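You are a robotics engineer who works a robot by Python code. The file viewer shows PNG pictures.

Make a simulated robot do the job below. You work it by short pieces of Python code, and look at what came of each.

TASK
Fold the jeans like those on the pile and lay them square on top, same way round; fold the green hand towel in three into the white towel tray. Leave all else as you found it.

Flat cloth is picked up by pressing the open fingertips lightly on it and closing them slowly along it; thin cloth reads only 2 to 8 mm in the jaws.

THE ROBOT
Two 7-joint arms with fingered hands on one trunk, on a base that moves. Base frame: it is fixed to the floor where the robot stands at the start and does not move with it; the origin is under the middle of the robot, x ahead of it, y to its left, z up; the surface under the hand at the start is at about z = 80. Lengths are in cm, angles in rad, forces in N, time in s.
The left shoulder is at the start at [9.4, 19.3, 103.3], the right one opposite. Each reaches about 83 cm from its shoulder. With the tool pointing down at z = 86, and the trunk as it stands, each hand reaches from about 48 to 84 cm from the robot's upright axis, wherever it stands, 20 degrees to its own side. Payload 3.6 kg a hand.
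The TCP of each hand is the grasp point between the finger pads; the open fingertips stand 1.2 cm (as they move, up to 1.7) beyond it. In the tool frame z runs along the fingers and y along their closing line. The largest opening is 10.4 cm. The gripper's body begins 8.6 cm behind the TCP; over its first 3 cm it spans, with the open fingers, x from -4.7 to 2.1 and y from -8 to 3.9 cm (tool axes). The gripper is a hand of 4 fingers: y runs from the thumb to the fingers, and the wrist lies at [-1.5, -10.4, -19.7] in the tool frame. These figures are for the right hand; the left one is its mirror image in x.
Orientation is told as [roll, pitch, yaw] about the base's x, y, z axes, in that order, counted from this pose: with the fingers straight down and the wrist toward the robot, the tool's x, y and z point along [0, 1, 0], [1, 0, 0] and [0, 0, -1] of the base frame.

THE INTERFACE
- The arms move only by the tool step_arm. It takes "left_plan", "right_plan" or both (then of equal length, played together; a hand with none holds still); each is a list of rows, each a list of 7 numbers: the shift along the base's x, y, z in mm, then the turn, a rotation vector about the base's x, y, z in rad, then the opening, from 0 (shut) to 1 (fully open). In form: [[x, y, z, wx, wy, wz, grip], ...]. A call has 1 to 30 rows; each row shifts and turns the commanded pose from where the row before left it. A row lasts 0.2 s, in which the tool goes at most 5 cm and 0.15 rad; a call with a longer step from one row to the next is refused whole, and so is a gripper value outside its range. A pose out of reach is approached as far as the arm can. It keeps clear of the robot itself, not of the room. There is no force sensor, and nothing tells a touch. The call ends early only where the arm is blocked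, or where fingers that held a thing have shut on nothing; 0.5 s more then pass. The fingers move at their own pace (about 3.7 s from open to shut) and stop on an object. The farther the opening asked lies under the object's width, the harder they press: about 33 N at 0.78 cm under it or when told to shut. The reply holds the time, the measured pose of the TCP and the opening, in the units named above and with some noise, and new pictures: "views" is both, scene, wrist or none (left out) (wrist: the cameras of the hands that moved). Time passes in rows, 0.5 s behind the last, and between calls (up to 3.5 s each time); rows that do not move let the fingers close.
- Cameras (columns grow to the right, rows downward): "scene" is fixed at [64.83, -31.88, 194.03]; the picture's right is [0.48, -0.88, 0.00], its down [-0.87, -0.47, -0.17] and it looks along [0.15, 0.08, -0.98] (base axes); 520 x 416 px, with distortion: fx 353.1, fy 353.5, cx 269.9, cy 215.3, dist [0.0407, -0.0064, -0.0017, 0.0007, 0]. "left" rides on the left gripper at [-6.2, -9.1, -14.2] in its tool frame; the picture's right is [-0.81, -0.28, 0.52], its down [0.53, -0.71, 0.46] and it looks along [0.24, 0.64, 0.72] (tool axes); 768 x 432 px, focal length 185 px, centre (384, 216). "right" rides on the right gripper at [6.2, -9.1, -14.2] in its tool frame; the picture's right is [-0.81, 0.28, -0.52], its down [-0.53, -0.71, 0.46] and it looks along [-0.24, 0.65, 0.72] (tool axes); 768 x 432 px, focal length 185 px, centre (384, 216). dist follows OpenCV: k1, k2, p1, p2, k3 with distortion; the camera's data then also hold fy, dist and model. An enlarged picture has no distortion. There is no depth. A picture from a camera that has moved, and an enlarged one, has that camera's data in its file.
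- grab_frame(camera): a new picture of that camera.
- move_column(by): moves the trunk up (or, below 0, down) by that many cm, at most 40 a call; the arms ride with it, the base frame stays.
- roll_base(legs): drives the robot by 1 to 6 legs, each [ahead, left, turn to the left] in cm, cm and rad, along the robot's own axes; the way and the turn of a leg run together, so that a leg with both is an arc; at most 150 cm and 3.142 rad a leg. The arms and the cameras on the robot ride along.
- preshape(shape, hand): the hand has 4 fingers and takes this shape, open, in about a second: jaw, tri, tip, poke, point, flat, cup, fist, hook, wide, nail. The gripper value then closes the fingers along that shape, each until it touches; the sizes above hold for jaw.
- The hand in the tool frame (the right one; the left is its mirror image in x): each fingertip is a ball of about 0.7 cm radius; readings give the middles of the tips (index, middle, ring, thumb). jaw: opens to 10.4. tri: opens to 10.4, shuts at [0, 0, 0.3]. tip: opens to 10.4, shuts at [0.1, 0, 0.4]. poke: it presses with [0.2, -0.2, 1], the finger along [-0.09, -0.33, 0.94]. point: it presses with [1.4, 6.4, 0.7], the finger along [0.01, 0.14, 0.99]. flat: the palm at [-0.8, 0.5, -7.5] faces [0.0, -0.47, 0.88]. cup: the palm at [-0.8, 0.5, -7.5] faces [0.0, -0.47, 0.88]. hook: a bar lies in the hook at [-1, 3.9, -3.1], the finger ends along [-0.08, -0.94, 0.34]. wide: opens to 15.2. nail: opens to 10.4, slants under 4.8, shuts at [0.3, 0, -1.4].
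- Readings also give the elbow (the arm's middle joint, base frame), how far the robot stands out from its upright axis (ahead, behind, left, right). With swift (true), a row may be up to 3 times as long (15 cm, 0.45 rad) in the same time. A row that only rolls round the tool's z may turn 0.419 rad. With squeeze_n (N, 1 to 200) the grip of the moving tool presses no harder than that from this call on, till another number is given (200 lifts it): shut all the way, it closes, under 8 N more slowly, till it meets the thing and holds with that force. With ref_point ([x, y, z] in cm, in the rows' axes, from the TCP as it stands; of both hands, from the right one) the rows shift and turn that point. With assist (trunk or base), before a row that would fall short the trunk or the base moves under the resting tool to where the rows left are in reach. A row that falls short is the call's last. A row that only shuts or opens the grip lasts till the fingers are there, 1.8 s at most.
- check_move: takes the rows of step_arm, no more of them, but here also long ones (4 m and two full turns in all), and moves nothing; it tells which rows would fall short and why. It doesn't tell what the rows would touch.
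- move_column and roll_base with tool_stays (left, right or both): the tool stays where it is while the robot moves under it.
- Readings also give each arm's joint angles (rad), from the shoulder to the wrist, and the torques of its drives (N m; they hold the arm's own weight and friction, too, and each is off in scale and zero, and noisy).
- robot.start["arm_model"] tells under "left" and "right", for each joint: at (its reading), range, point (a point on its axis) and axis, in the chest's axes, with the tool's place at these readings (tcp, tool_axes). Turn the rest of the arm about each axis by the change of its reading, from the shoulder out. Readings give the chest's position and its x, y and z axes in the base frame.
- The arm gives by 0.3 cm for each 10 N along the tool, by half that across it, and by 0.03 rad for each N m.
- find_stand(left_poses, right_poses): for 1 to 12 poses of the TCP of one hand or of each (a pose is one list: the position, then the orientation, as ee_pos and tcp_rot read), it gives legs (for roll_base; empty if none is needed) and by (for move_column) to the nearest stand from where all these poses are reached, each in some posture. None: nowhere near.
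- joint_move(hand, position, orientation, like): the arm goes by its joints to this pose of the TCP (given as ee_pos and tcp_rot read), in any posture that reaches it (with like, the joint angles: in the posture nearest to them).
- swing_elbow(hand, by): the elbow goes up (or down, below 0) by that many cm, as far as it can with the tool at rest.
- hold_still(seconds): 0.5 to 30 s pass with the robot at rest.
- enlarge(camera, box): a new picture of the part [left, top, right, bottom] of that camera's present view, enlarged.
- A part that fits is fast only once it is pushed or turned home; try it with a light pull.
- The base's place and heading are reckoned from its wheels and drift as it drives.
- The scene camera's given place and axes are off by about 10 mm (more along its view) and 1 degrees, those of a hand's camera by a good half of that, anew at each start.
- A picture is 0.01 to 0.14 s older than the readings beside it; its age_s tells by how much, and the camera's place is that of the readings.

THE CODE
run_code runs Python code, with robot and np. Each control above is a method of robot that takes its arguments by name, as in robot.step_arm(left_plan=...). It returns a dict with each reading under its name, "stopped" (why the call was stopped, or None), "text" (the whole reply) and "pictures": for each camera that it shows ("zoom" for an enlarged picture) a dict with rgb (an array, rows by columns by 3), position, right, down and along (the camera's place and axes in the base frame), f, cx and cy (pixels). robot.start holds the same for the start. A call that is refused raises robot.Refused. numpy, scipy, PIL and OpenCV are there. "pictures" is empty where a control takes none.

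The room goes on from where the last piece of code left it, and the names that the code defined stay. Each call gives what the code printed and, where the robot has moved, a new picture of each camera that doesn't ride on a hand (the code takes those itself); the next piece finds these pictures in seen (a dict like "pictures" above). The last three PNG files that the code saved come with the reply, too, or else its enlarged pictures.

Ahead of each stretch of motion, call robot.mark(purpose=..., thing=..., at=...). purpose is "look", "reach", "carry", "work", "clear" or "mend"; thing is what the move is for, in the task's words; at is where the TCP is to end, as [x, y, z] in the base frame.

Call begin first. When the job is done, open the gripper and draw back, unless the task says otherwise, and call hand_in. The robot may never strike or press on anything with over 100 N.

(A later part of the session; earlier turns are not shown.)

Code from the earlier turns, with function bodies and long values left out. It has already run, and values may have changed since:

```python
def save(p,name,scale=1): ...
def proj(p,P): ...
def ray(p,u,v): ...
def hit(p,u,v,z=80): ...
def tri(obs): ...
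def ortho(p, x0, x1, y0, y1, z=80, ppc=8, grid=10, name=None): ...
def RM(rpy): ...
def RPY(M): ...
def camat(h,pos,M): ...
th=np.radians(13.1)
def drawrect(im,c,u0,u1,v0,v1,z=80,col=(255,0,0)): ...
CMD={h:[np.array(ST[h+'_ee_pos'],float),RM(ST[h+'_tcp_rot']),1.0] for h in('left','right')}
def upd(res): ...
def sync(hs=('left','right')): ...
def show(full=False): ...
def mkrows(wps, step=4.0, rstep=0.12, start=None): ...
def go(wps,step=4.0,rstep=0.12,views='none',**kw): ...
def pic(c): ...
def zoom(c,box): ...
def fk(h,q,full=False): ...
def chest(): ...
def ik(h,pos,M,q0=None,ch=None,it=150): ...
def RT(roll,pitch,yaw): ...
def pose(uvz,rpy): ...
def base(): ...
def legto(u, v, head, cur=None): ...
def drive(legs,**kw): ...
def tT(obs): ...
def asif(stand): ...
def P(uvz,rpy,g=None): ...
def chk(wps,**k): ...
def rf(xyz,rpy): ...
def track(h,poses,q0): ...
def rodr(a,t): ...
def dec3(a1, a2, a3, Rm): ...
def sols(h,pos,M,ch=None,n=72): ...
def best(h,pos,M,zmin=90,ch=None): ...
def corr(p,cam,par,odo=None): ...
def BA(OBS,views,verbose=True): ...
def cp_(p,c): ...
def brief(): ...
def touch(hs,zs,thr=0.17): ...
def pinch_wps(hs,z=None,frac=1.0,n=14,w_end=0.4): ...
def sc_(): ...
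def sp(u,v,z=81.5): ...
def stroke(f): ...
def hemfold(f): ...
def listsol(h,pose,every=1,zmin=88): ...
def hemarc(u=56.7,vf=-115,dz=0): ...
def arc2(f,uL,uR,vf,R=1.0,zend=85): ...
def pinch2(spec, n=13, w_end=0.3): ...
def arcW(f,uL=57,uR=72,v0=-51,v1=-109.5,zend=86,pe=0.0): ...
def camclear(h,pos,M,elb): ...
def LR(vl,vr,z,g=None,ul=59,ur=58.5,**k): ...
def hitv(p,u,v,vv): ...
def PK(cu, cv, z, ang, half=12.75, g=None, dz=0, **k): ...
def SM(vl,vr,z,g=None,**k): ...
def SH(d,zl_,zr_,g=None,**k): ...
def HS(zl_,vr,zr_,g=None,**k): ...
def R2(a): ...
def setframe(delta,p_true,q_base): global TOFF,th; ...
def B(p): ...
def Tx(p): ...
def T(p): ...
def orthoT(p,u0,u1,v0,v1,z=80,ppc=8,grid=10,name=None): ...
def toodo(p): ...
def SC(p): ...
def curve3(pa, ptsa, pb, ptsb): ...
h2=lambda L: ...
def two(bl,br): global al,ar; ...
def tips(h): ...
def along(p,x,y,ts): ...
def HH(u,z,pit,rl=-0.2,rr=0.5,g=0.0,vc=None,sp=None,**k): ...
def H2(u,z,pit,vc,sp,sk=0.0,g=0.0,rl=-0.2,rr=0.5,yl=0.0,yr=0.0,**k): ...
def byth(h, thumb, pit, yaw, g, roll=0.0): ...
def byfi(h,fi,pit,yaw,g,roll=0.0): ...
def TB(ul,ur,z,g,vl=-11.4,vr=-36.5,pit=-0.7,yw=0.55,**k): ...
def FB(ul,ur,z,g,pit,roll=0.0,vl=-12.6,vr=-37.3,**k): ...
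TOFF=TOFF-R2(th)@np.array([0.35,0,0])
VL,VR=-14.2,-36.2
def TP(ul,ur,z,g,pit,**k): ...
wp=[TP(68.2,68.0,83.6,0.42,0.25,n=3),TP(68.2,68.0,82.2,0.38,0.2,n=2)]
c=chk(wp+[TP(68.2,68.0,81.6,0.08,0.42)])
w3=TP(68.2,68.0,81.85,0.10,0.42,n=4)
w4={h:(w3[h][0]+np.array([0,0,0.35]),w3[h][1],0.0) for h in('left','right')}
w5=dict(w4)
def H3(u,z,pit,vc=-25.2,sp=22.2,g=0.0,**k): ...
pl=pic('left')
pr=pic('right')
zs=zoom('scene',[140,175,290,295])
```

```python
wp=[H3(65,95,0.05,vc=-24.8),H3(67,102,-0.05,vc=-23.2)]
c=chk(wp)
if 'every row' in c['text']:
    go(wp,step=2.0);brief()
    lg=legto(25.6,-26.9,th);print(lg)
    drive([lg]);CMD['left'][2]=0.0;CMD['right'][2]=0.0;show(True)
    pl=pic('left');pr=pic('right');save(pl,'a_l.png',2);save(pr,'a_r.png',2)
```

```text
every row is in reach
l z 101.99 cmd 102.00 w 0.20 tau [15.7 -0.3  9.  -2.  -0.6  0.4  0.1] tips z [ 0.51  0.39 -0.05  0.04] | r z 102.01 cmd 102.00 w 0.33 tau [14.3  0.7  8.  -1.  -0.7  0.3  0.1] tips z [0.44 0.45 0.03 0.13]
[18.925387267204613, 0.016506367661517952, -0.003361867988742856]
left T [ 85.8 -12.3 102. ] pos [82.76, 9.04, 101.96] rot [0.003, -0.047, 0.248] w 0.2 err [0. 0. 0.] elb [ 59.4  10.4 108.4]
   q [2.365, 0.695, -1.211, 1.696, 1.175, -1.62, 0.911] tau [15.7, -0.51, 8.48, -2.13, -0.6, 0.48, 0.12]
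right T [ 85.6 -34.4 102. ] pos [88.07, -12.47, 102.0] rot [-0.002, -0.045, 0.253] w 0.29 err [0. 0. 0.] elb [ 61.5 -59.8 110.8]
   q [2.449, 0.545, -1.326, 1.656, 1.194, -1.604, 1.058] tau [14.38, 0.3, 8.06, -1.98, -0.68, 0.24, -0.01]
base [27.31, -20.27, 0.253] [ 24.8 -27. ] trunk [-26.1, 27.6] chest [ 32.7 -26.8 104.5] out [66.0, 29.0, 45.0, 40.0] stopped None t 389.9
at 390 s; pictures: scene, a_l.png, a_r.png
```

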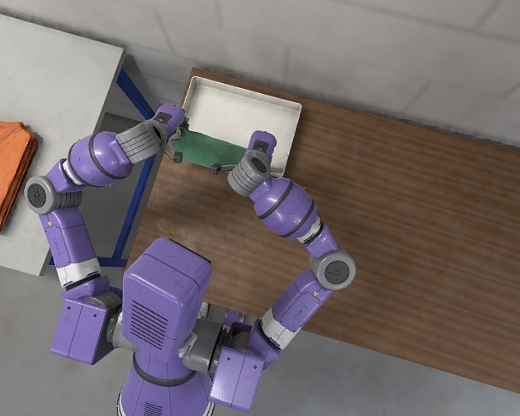

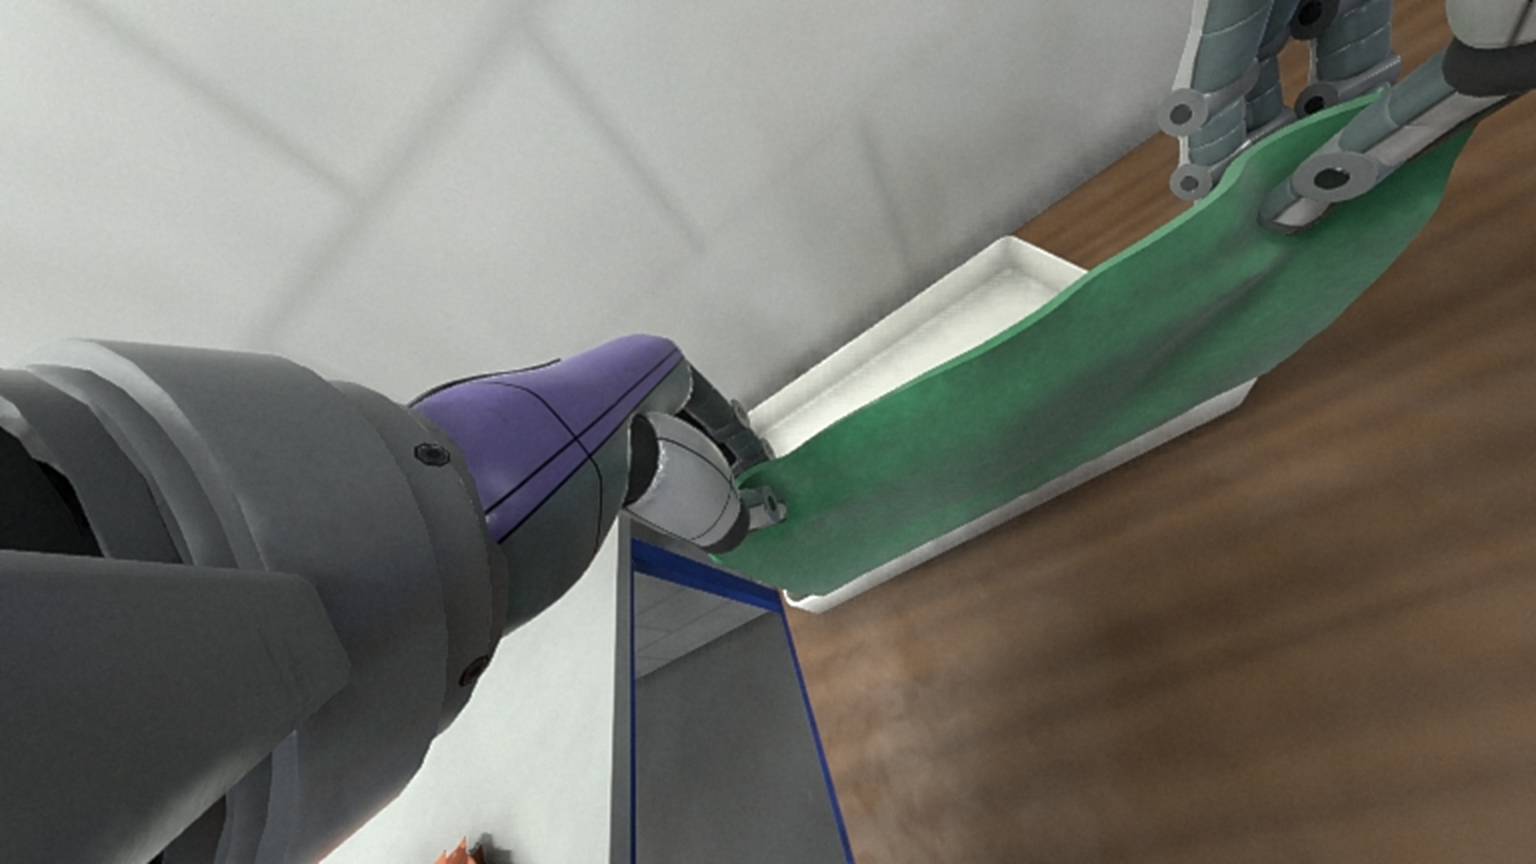

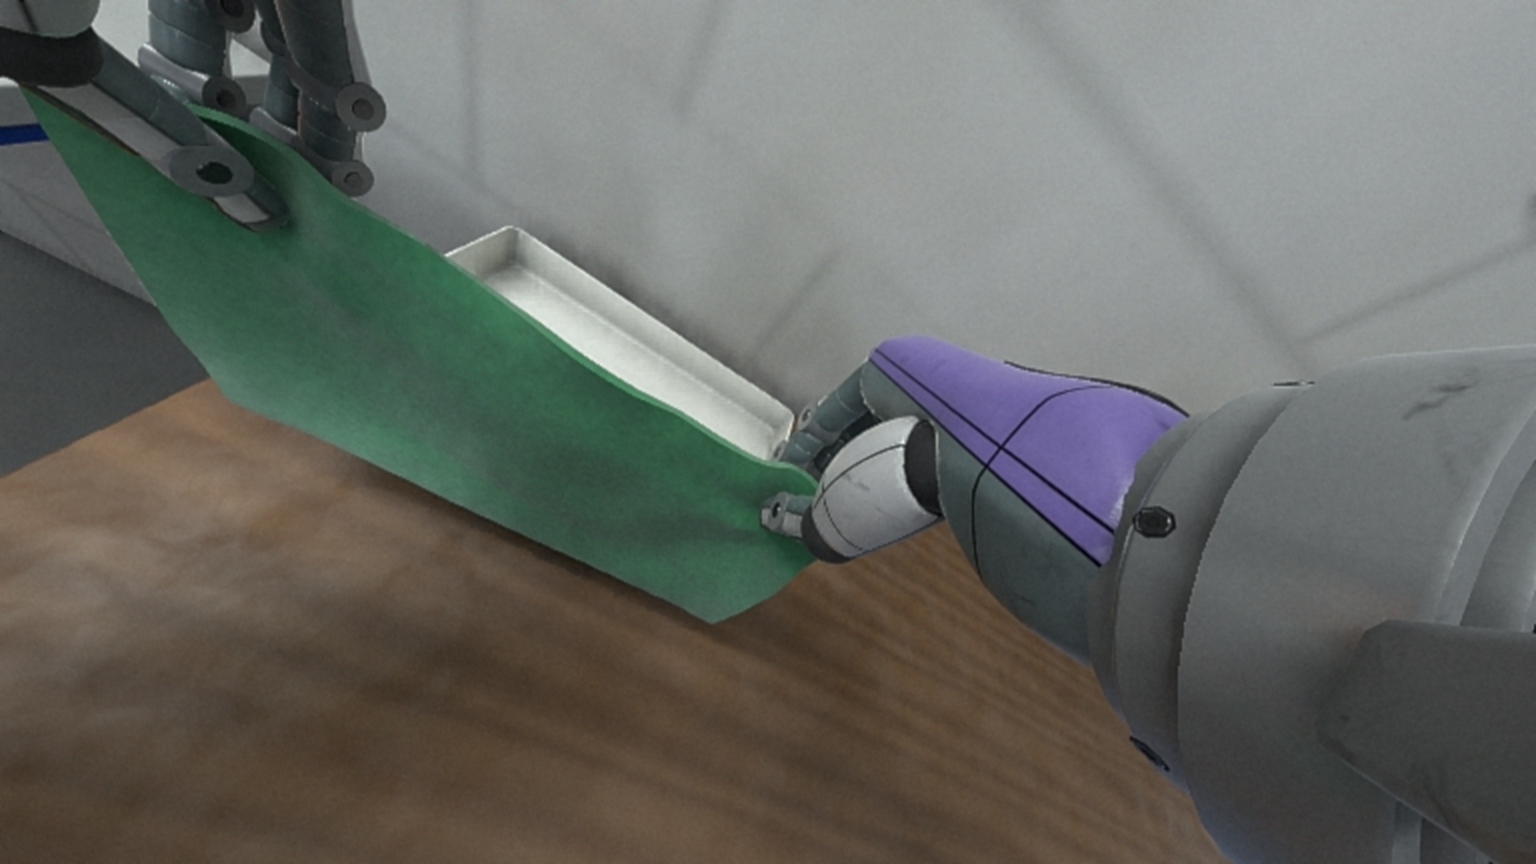

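```python
pl=pic('left');pr=pic('right');save(pl,'a_l.png',2);save(pr,'a_r.png',2);plc=cp_(pl,'left');prc=cp_(pr,'right')
print('far right rim',T(hit(plc,1007/2,236/2,85)),'far left rim',T(hit(prc,513/2,226/2,85)),'far rim',T(hit(plc,760/2,406/2,85)),T(hit(prc,780/2,405/2,85)))
print('near left rim',T(hit(plc,786/2,600/2,85)),'near wall foot',[T(hit(plc,x/2,y/2,80)) for x,y in((816,613),(1030,507),(1240,404))])
show()
wp=[H3(91.5,101.5,-0.05,vc=-23.2),H3(91.2,95.5,-0.03,vc=-23.2),H3(93.8,93.2,0,vc=-23.2),H3(97.3,90,0,vc=-23.2),H3(100.6,86.6,0,vc=-23.2),H3(102.8,83.2,-0.05,vc=-23.2)]
c=chk(wp)
c=chk(wp+[H3(104,83.2,-0.1,vc=-23.2,g=0.3),H3(105,84,-0.2,vc=-23.2,g=0.3)])
zs=zoom('scene',[150,60,320,196]);save(zs,'t_z.png',2)
```

```text
far right rim [111.  -40.9  85. ] far left rim [110.6  -4.1  85. ] far rim [110.8  -7.7  85. ] [111.  -38.9  85. ]
near left rim [87.2 -3.8 85. ] near wall foot [array([86.7, -4.1, 80. ]), array([ 86.8, -25.4,  80. ]), array([ 86.8, -41. ,  80. ])]
left T [ 85.8 -12.3 102. ] pos [82.76, 9.04, 101.96] rot [0.003, -0.047, 0.248] w 0.2 err [0. 0. 0.] elb [ 59.4  10.4 108.4]
right T [ 85.6 -34.4 102. ] pos [88.07, -12.47, 102.0] rot [-0.002, -0.045, 0.253] w 0.29 err [0. 0. 0.] elb [ 61.5 -59.8 110.8]
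base [27.31, -20.27, 0.253] [ 24.8 -27. ] trunk [-26.1, 27.6] chest [ 32.7 -26.8 104.5] out [66.0, 29.0, 45.0, 40.0] stopped None t 389.9
every row is in reach
every row is in reach
at 394 s; pictures: scene, a_l.png, a_r.png, t_z.png
```

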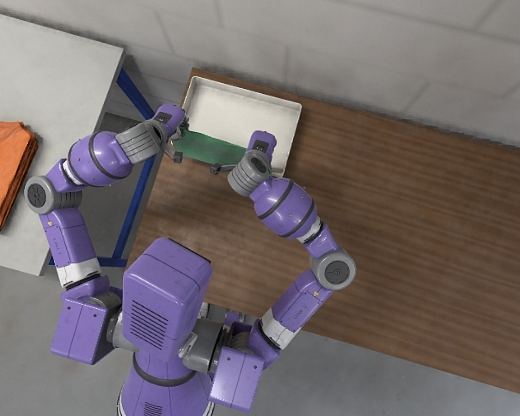

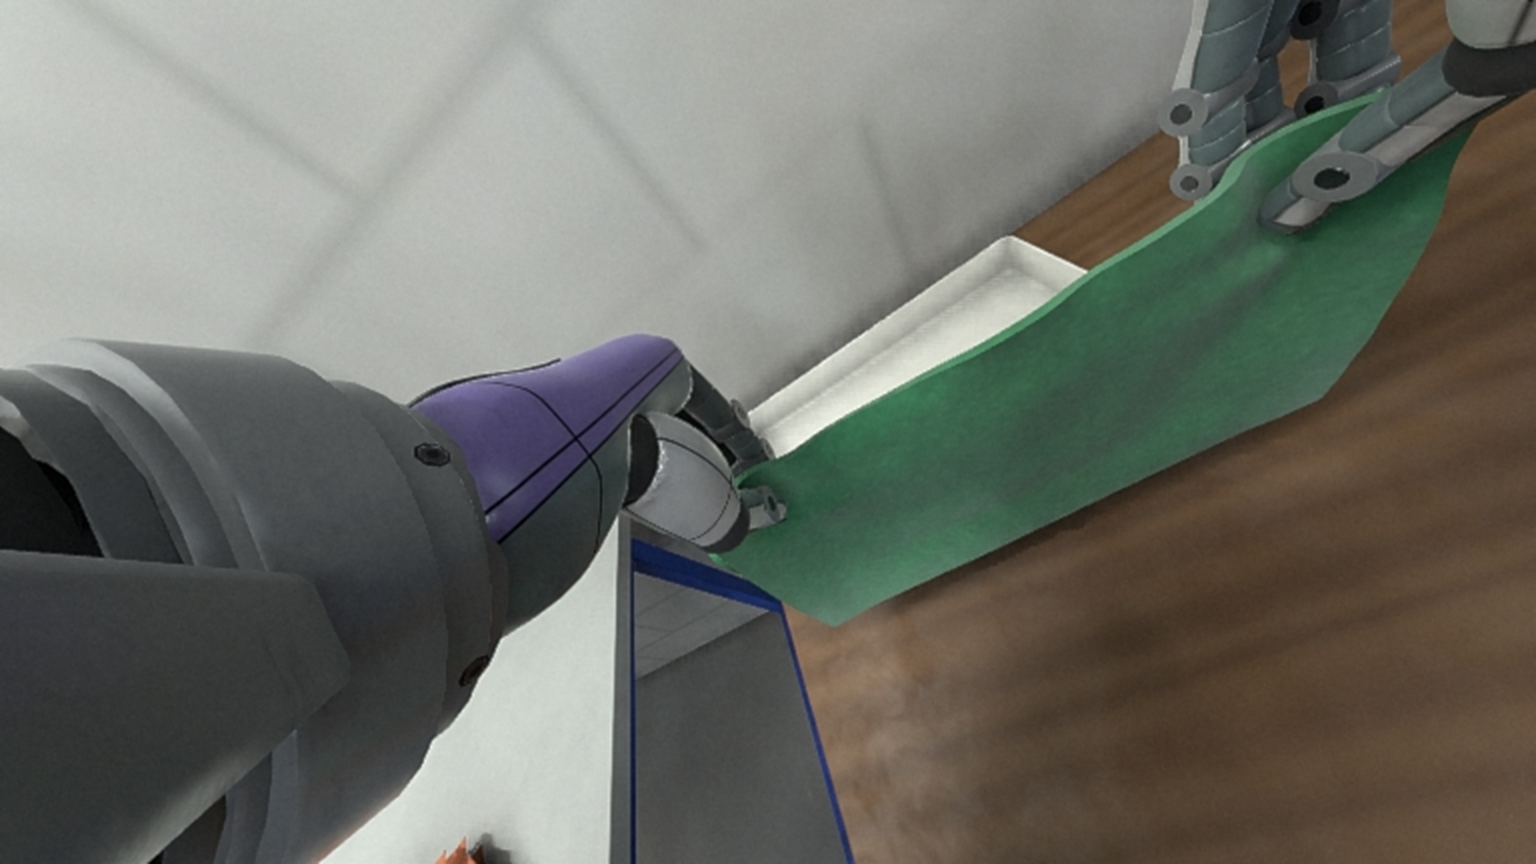

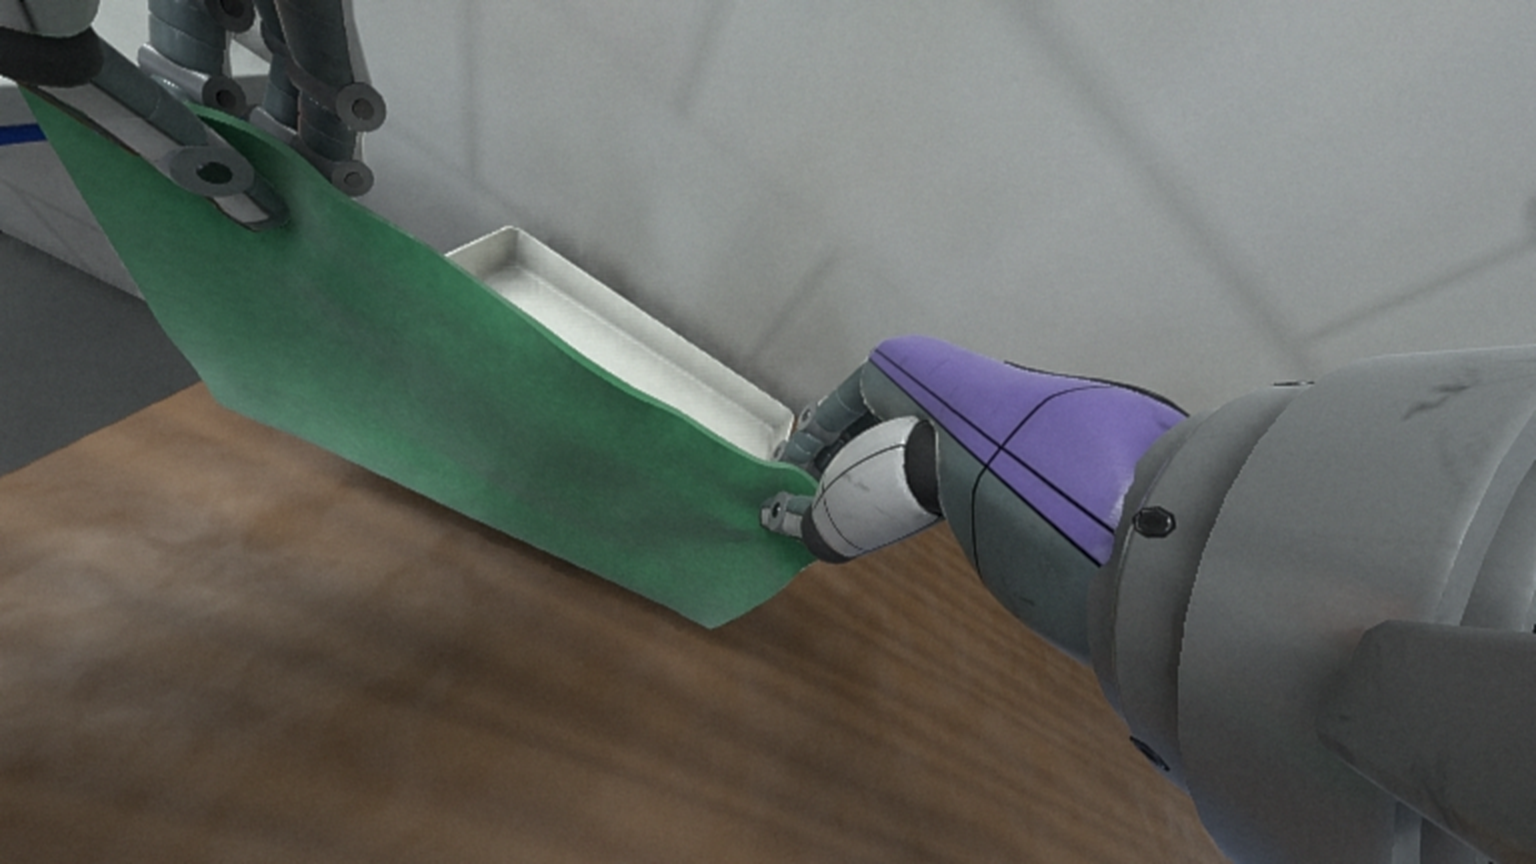

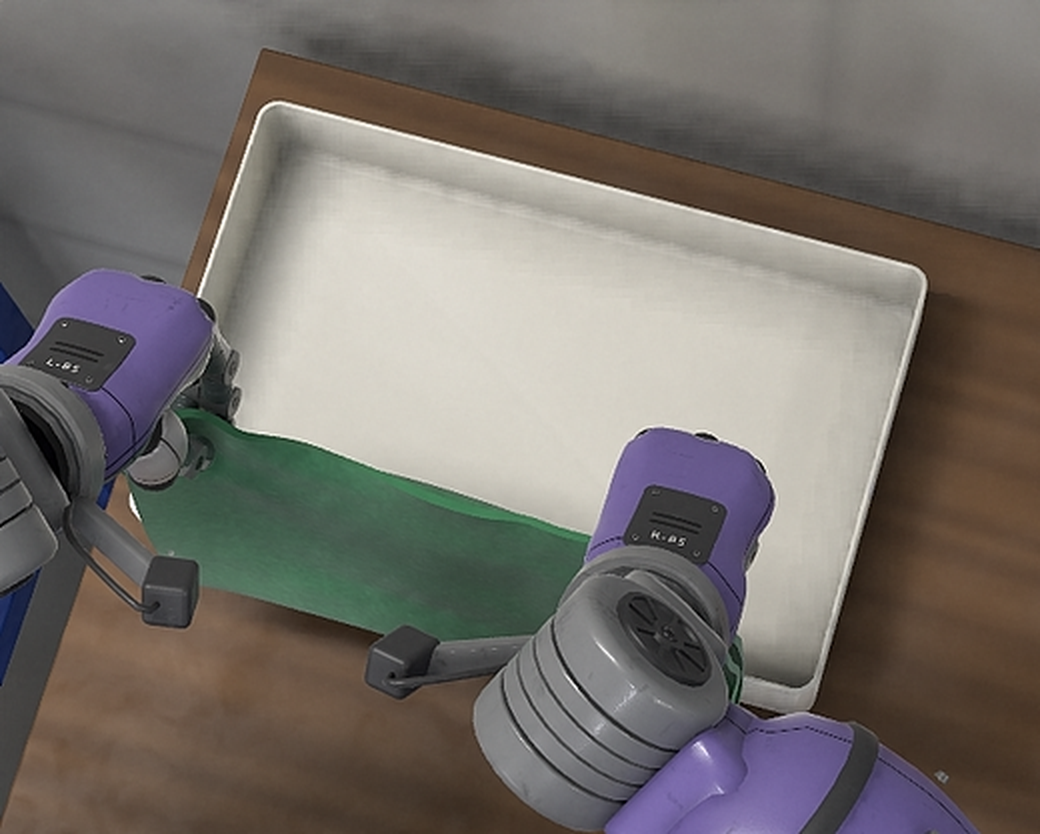

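```python
print('bottom L',tT([(plc,835/2,625/2),(prc,216/2,402/2)]),'bottom R',tT([(plc,1321/2,399/2),(prc,710/2,628/2)]))
```

```text
bottom L (array([82.9, -8.4, 87.8]), [0.05, 0.05]) bottom R (array([ 83. , -38.5,  87.7]), [0.14, 0.14])
at 394 s; pictures: none, as the robot has not moved
```

```python
V=-22.5
wp=[H3(92.9,101.8,-0.05,vc=V,step=1.2),H3(92.7,95.5,-0.03,vc=V,step=1.0),H3(95,93,0,vc=V),H3(98.5,89.7,0,vc=V),H3(101.5,86.3,-0.02,vc=V),H3(103.4,83.2,-0.06,vc=V,step=1.0)]
c=chk(wp)
if 'every row' in c['text']:
    robot.mark(purpose='carry',thing='green hand towel (folded) into the tray',at=list(map(float,wp[-1]['right'][0])))
    go(wp,step=1.4);show(True);print(tips('left'),tips('right'))
    pl=pic('left');pr=pic('right');save(pl,'a_l.png',2);save(pr,'a_r.png',2)
    zs=zoom('scene',[150,60,320,196]);save(zs,'t_z.png',2)
```

```text
every row is in reach
left T [103.4 -11.5  83.3] pos [99.69, 14.18, 83.31] rot [-0.004, -0.056, 0.244] w 0.2 err [ 0.   -0.06  0.11] elb [ 64.6  -0.5 100.5]
   q [2.073, 0.312, -1.271, 0.771, 0.988, -1.028, 0.494] tau [19.68, 0.42, 4.59, 1.48, -0.44, 0.7, 0.12]
right T [103.3 -33.5  83.3] pos [104.99, -7.26, 83.3] rot [0.0, -0.061, 0.25] w 0.29 err [-0.08  0.04  0.1 ] elb [ 65.6 -47.5 101.6]
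   q [2.126, 0.141, -1.405, 0.693, 0.997, -1.021, 0.653] tau [18.5, 1.44, 4.57, 0.87, -0.55, 0.33, 0.02]
base [27.36, -20.26, 0.253] [ 24.8 -27. ] trunk [-26.1, 27.6] chest [ 32.6 -26.8 104.7] out [83.0, 29.0, 33.0, 28.0] stopped None t 400.2
[array([104.6, -12.1,  82.9]), array([104.2, -10.5,  83. ]), array([103.8,  -8.7,  83.4]), array([103. , -11.6,  83.2])] [array([104.5, -33. ,  82.8]), array([104.4, -34.6,  83. ]), array([103.7, -36.3,  83.3]), array([102.9, -33.5,  83.3])]
at 400 s; pictures: scene, a_l.png, a_r.png, t_z.png
```

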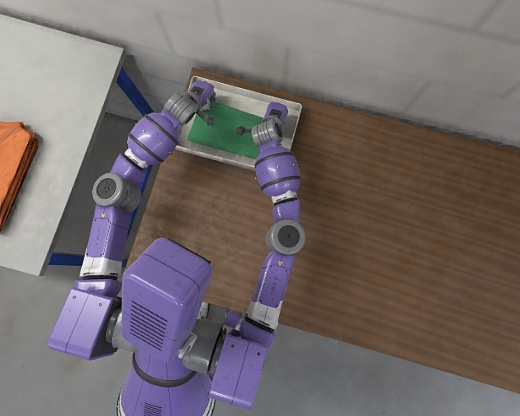

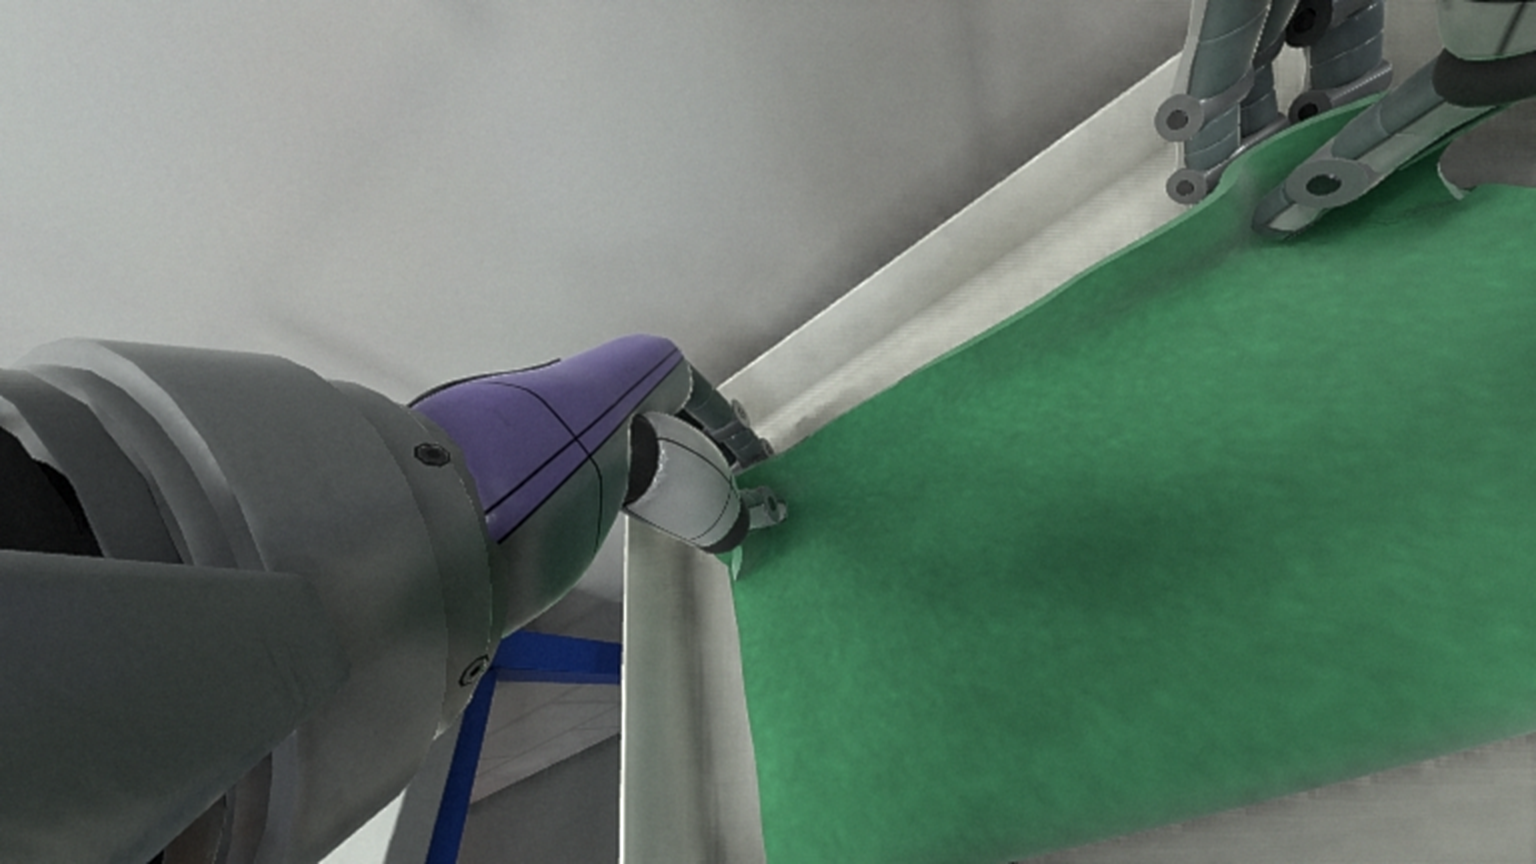

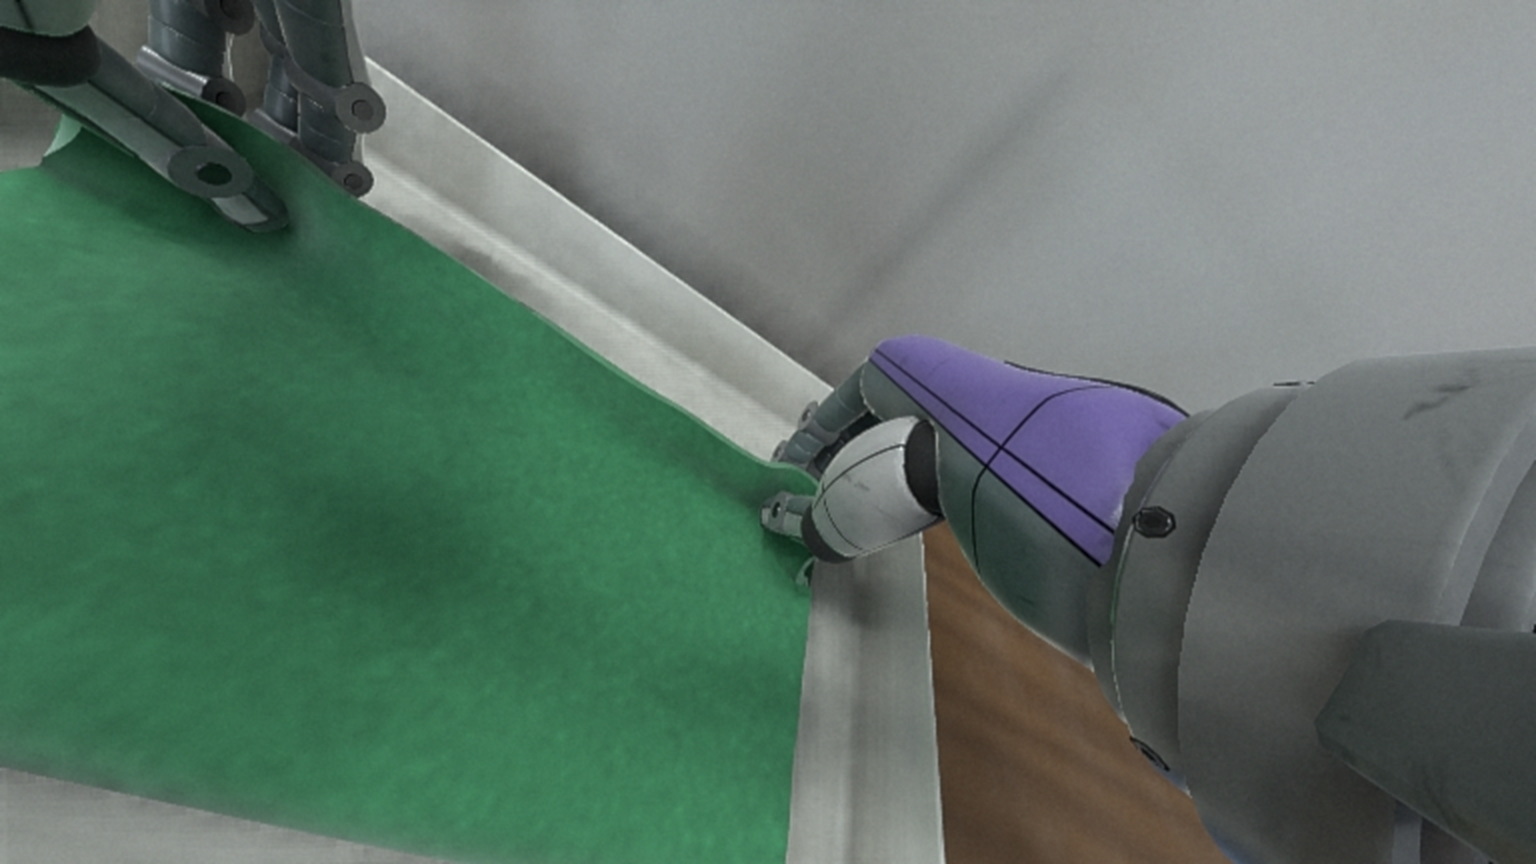

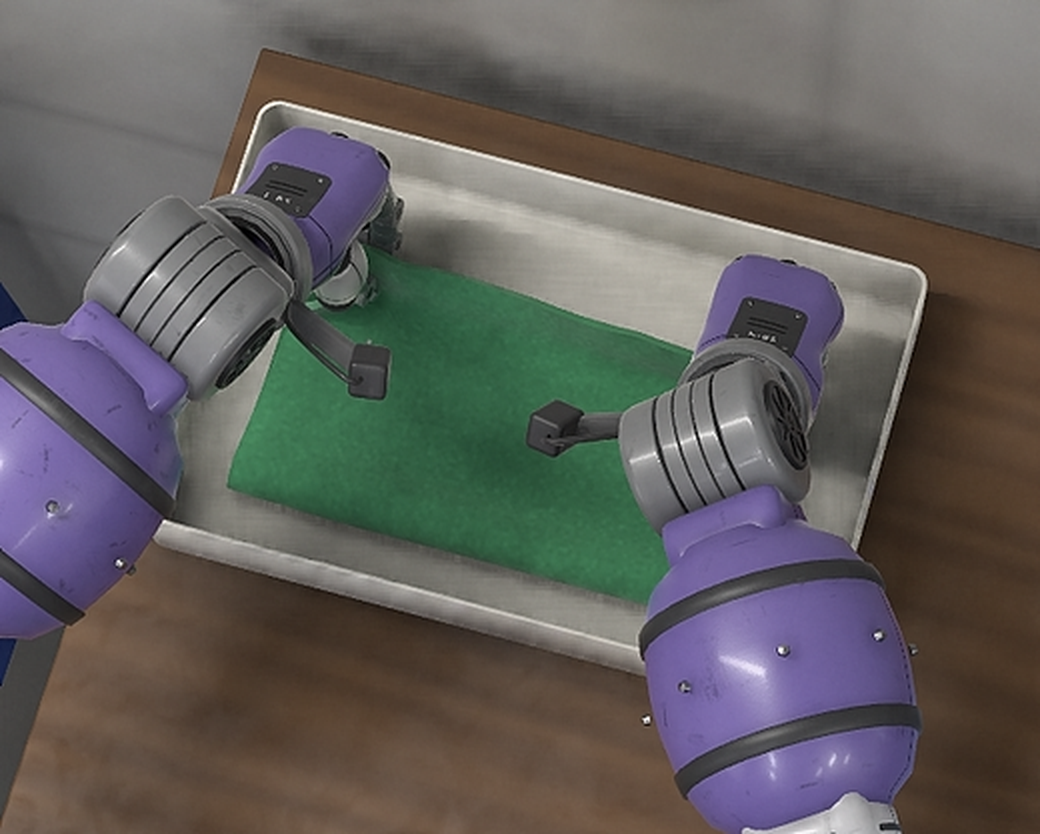

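```python
import inspect
show(True); brief()
zs=zoom('scene',[150,60,320,196]); save(zs,'a.png',1)
pl=pic('left'); save(pl,'b.png',2)
pr=pic('right'); save(pr,'c.png',2)
```

```text
left T [103.4 -11.5  83.3] pos [99.69, 14.18, 83.31] rot [-0.004, -0.056, 0.244] w 0.2 err [ 0.   -0.06  0.11] elb [ 64.6  -0.5 100.5]
   q [2.073, 0.312, -1.271, 0.771, 0.988, -1.028, 0.494] tau [19.68, 0.42, 4.59, 1.48, -0.44, 0.7, 0.12]
right T [103.3 -33.5  83.3] pos [104.99, -7.26, 83.3] rot [0.0, -0.061, 0.25] w 0.29 err [-0.08  0.04  0.1 ] elb [ 65.6 -47.5 101.6]
   q [2.126, 0.141, -1.405, 0.693, 0.997, -1.021, 0.653] tau [18.5, 1.44, 4.57, 0.87, -0.55, 0.33, 0.02]
base [27.36, -20.26, 0.253] [ 24.8 -27. ] trunk [-26.1, 27.6] chest [ 32.6 -26.8 104.7] out [83.0, 29.0, 33.0, 28.0] stopped None t 400.2
l z 83.31 cmd 83.20 w 0.20 tau [19.7  0.4  4.6  1.5 -0.4  0.7  0.1] tips z [ 0.51  0.39 -0.05  0.04] | r z 83.30 cmd 83.20 w 0.29 tau [18.5  1.4  4.6  0.9 -0.6  0.3  0. ] tips z [0.54 0.39 0.03 0.01]
at 400 s; pictures: a.png, b.png, c.png
```

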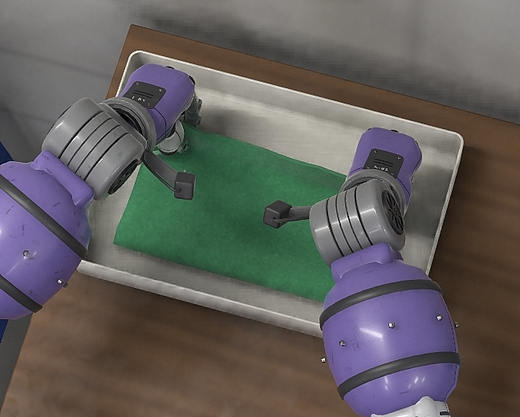

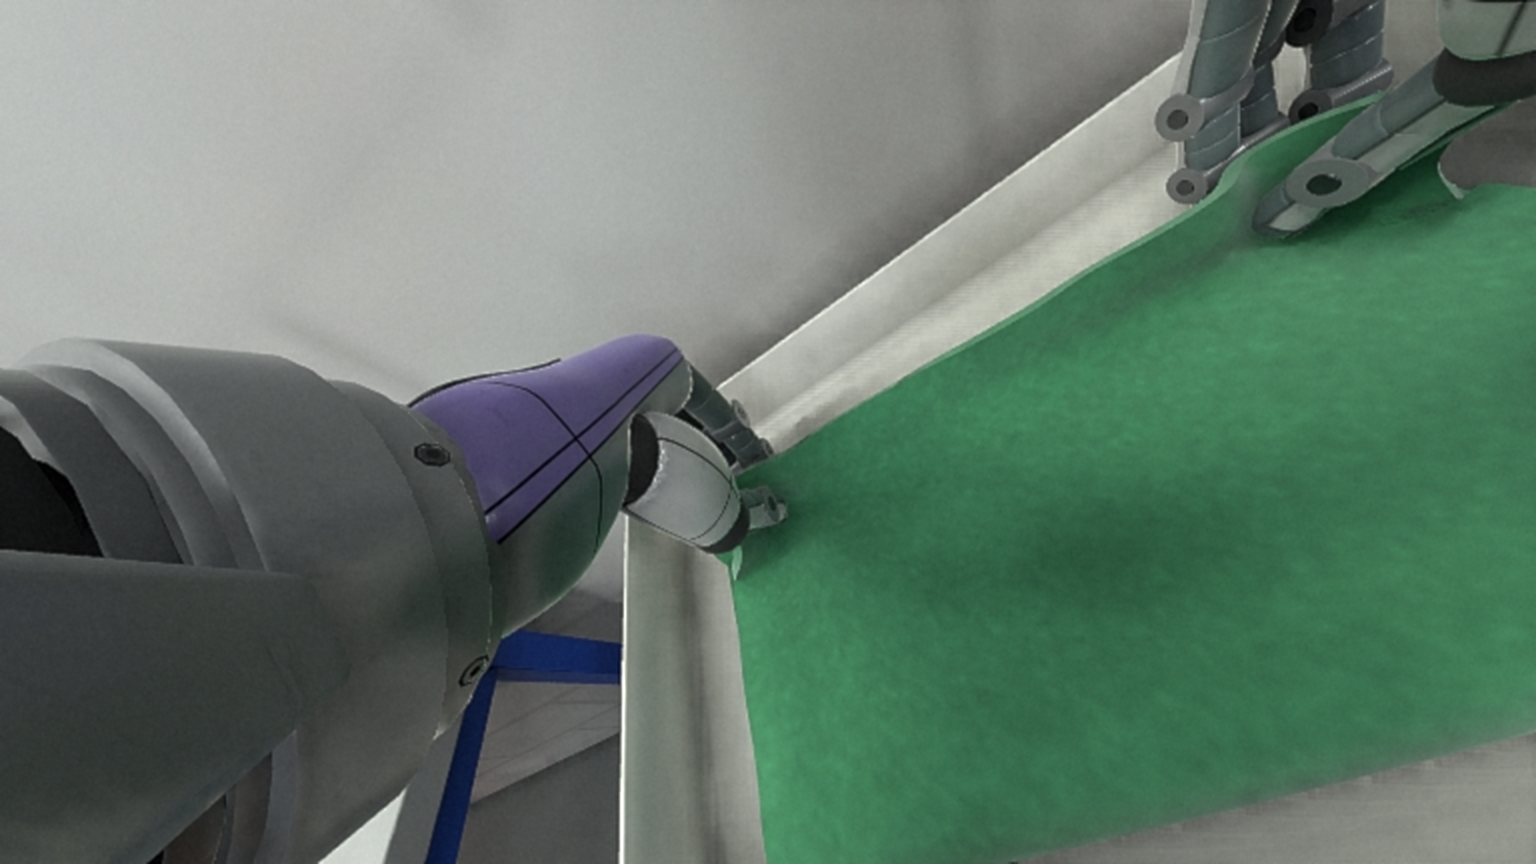

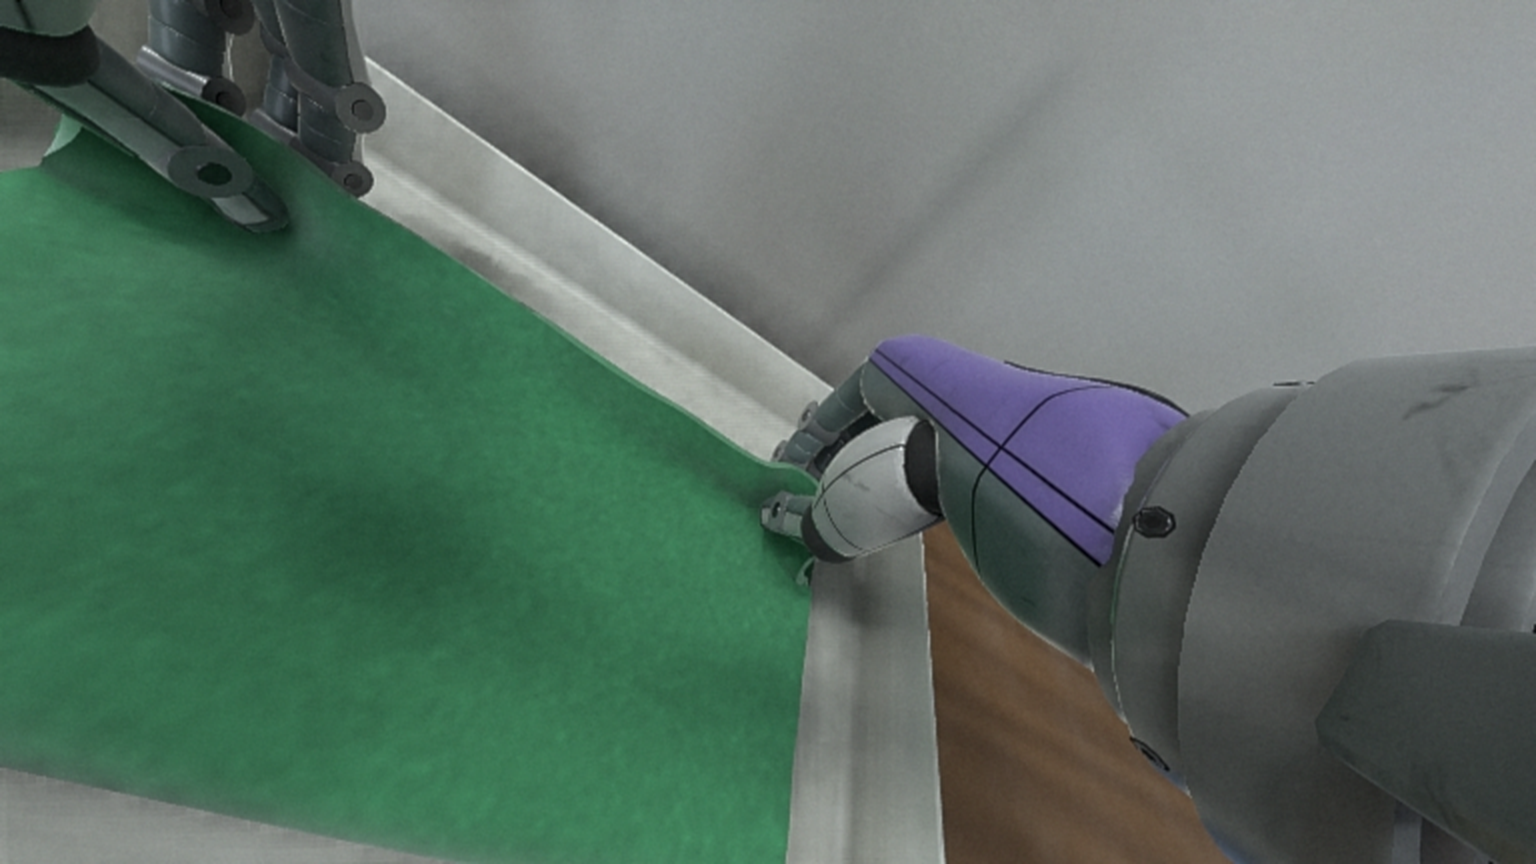

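```python
w=[H3(104.7,83.4,-0.14,vc=V,g=0.3,n=6)]
c=chk(w)
if 'every row' in c['text']:
    robot.mark(purpose='clear',thing='green hand towel',at=[float(x) for x in B([104.7,V,83.4])])
    r=go(w,views='wrist')
    show(); brief(); print(tips('left'),tips('right'))
    zs=zoom('scene',[150,60,320,196]); save(zs,'a.png',1)
    save(r['pictures']['left'],'b.png',2); save(r['pictures']['right'],'c.png',2)
```

```text
every row is in reach
left T [104.8 -11.4  83.5] pos [100.98, 14.52, 83.48] rot [0.005, -0.141, 0.244] w 3.3 err [ 0.03 -0.04  0.08] elb [ 64.5   0.  100.4]
right T [104.7 -33.6  83.5] pos [106.33, -6.95, 83.47] rot [0.003, -0.143, 0.248] w 3.09 err [0.   0.03 0.07] elb [ 65.5 -48.  101.6]
base [27.36, -20.26, 0.253] [ 24.8 -27. ] trunk [-26.1, 27.6] chest [ 32.7 -26.8 104.5] out [86.0, 29.0, 34.0, 28.0] stopped None t 402.1
l z 83.48 cmd 83.40 w 3.30 tau [19.9 -0.3  6.5  0.8 -0.3  0.8  0.1] tips z [0.45 0.44 0.01 0.33] | r z 83.47 cmd 83.40 w 3.09 tau [17.9  0.6  5.8  1.1 -0.3  0.5  0. ] tips z [ 0.48  0.36 -0.04  0.26]
[array([107.1, -12. ,  83.3]), array([107.1, -10.4,  83.4]), array([107.1,  -8.6,  83.8]), array([102.5, -11.4,  82.8])] [array([107. , -32.9,  83.3]), array([107. , -34.7,  83.4]), array([106.9, -36.4,  83.8]), array([102.3, -33.6,  82.9])]
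at 402 s; pictures: scene, a.png, b.png, c.png
```

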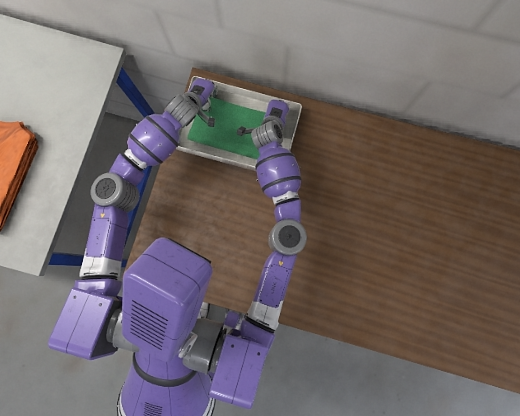

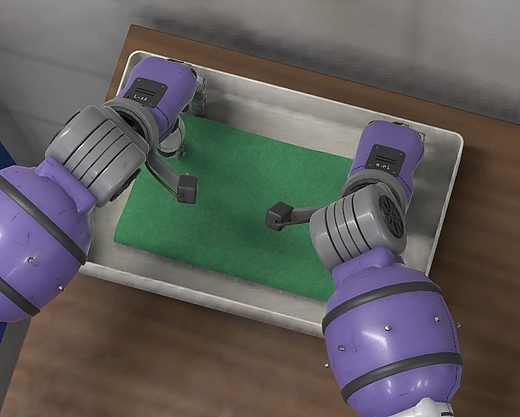

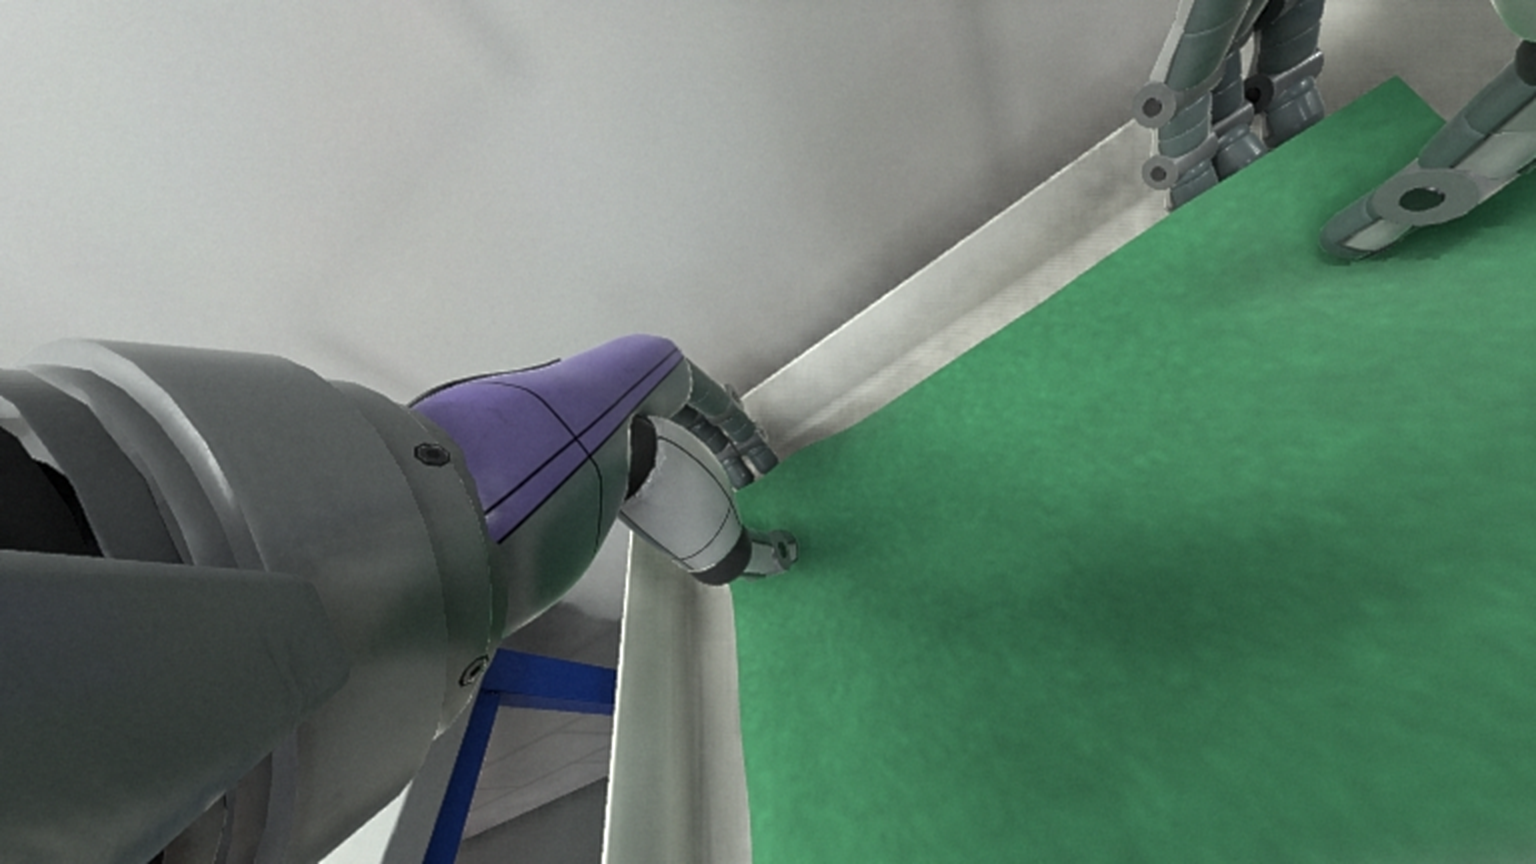

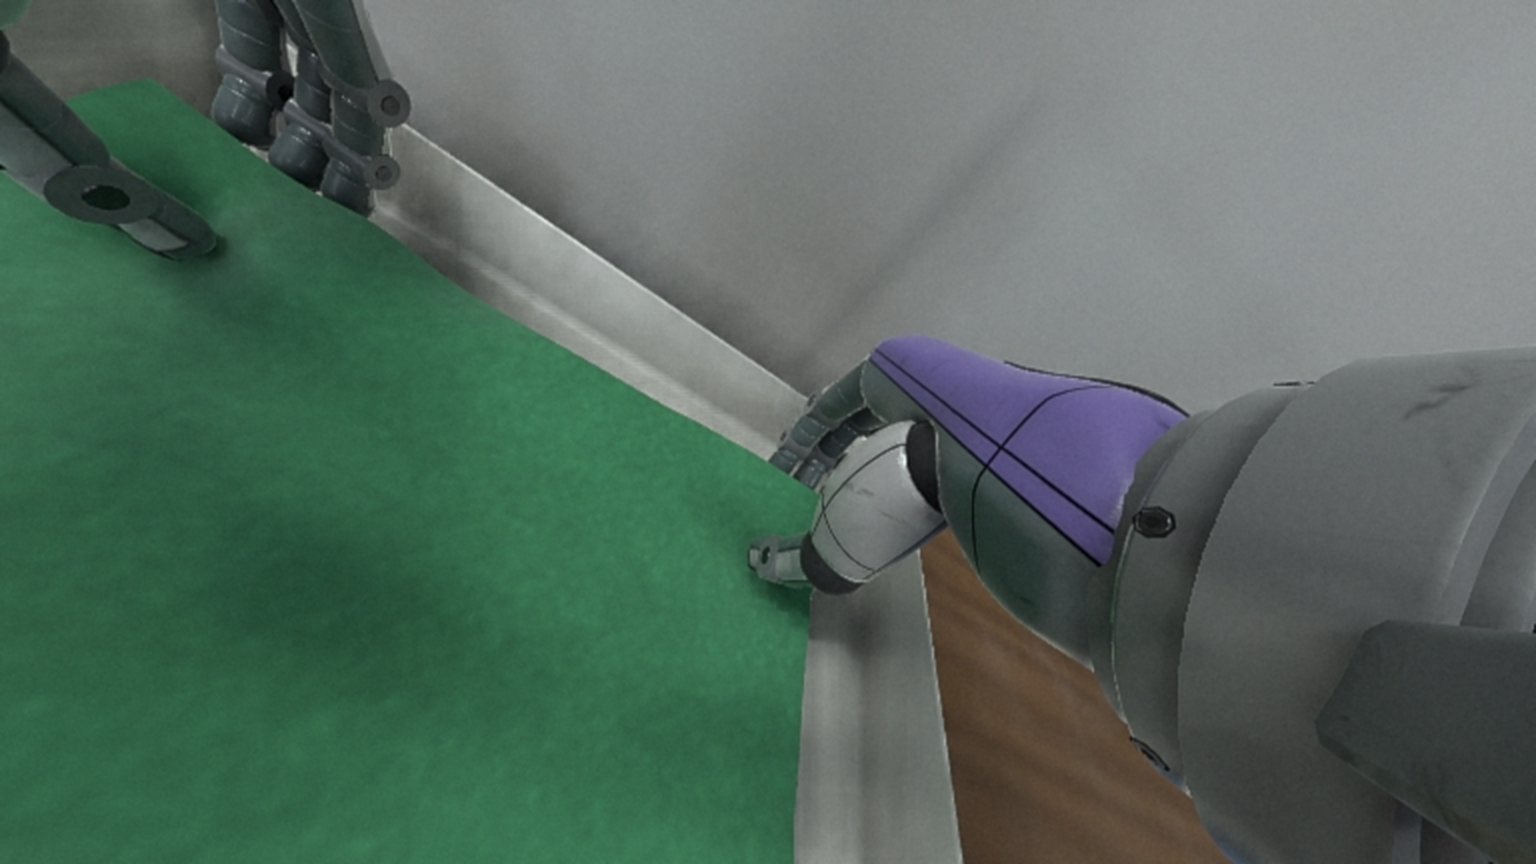

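```python
w=[H3(105.4,86.0,-0.22,vc=V,g=0.32,n=3),H3(104.5,92,-0.28,vc=V,g=0.45,n=3),H3(96,99,-0.28,vc=V,sp=28,g=0.7),H3(80,101,-0.2,vc=V-2,sp=40,g=0.8)]
c=chk(w)
```

```text
every row is in reach
at 402 s; pictures: scene
```

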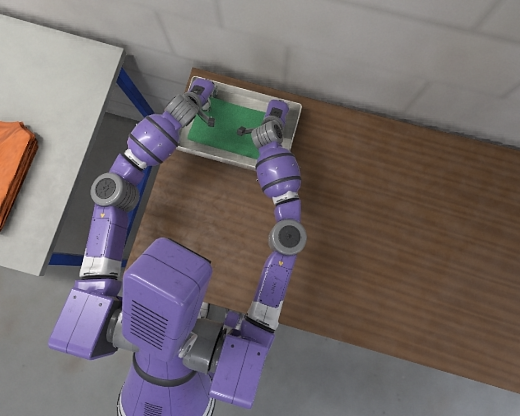

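```python
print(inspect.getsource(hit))
s=pic('scene'); sc=SC(s)
for z in (80,90,100,110):
    print(z,[T(hit(sc,px,z)) for px in ((125,47),(40,275))])
```

```text
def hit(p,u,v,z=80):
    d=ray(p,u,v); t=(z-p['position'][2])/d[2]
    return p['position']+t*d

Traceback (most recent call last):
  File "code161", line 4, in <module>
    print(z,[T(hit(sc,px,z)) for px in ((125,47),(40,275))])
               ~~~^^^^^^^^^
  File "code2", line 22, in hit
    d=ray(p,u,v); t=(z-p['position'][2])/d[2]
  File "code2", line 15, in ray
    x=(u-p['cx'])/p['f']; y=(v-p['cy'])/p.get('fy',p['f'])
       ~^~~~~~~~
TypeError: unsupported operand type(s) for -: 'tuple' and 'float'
at 402 s; pictures: none, as the robot has not moved
```

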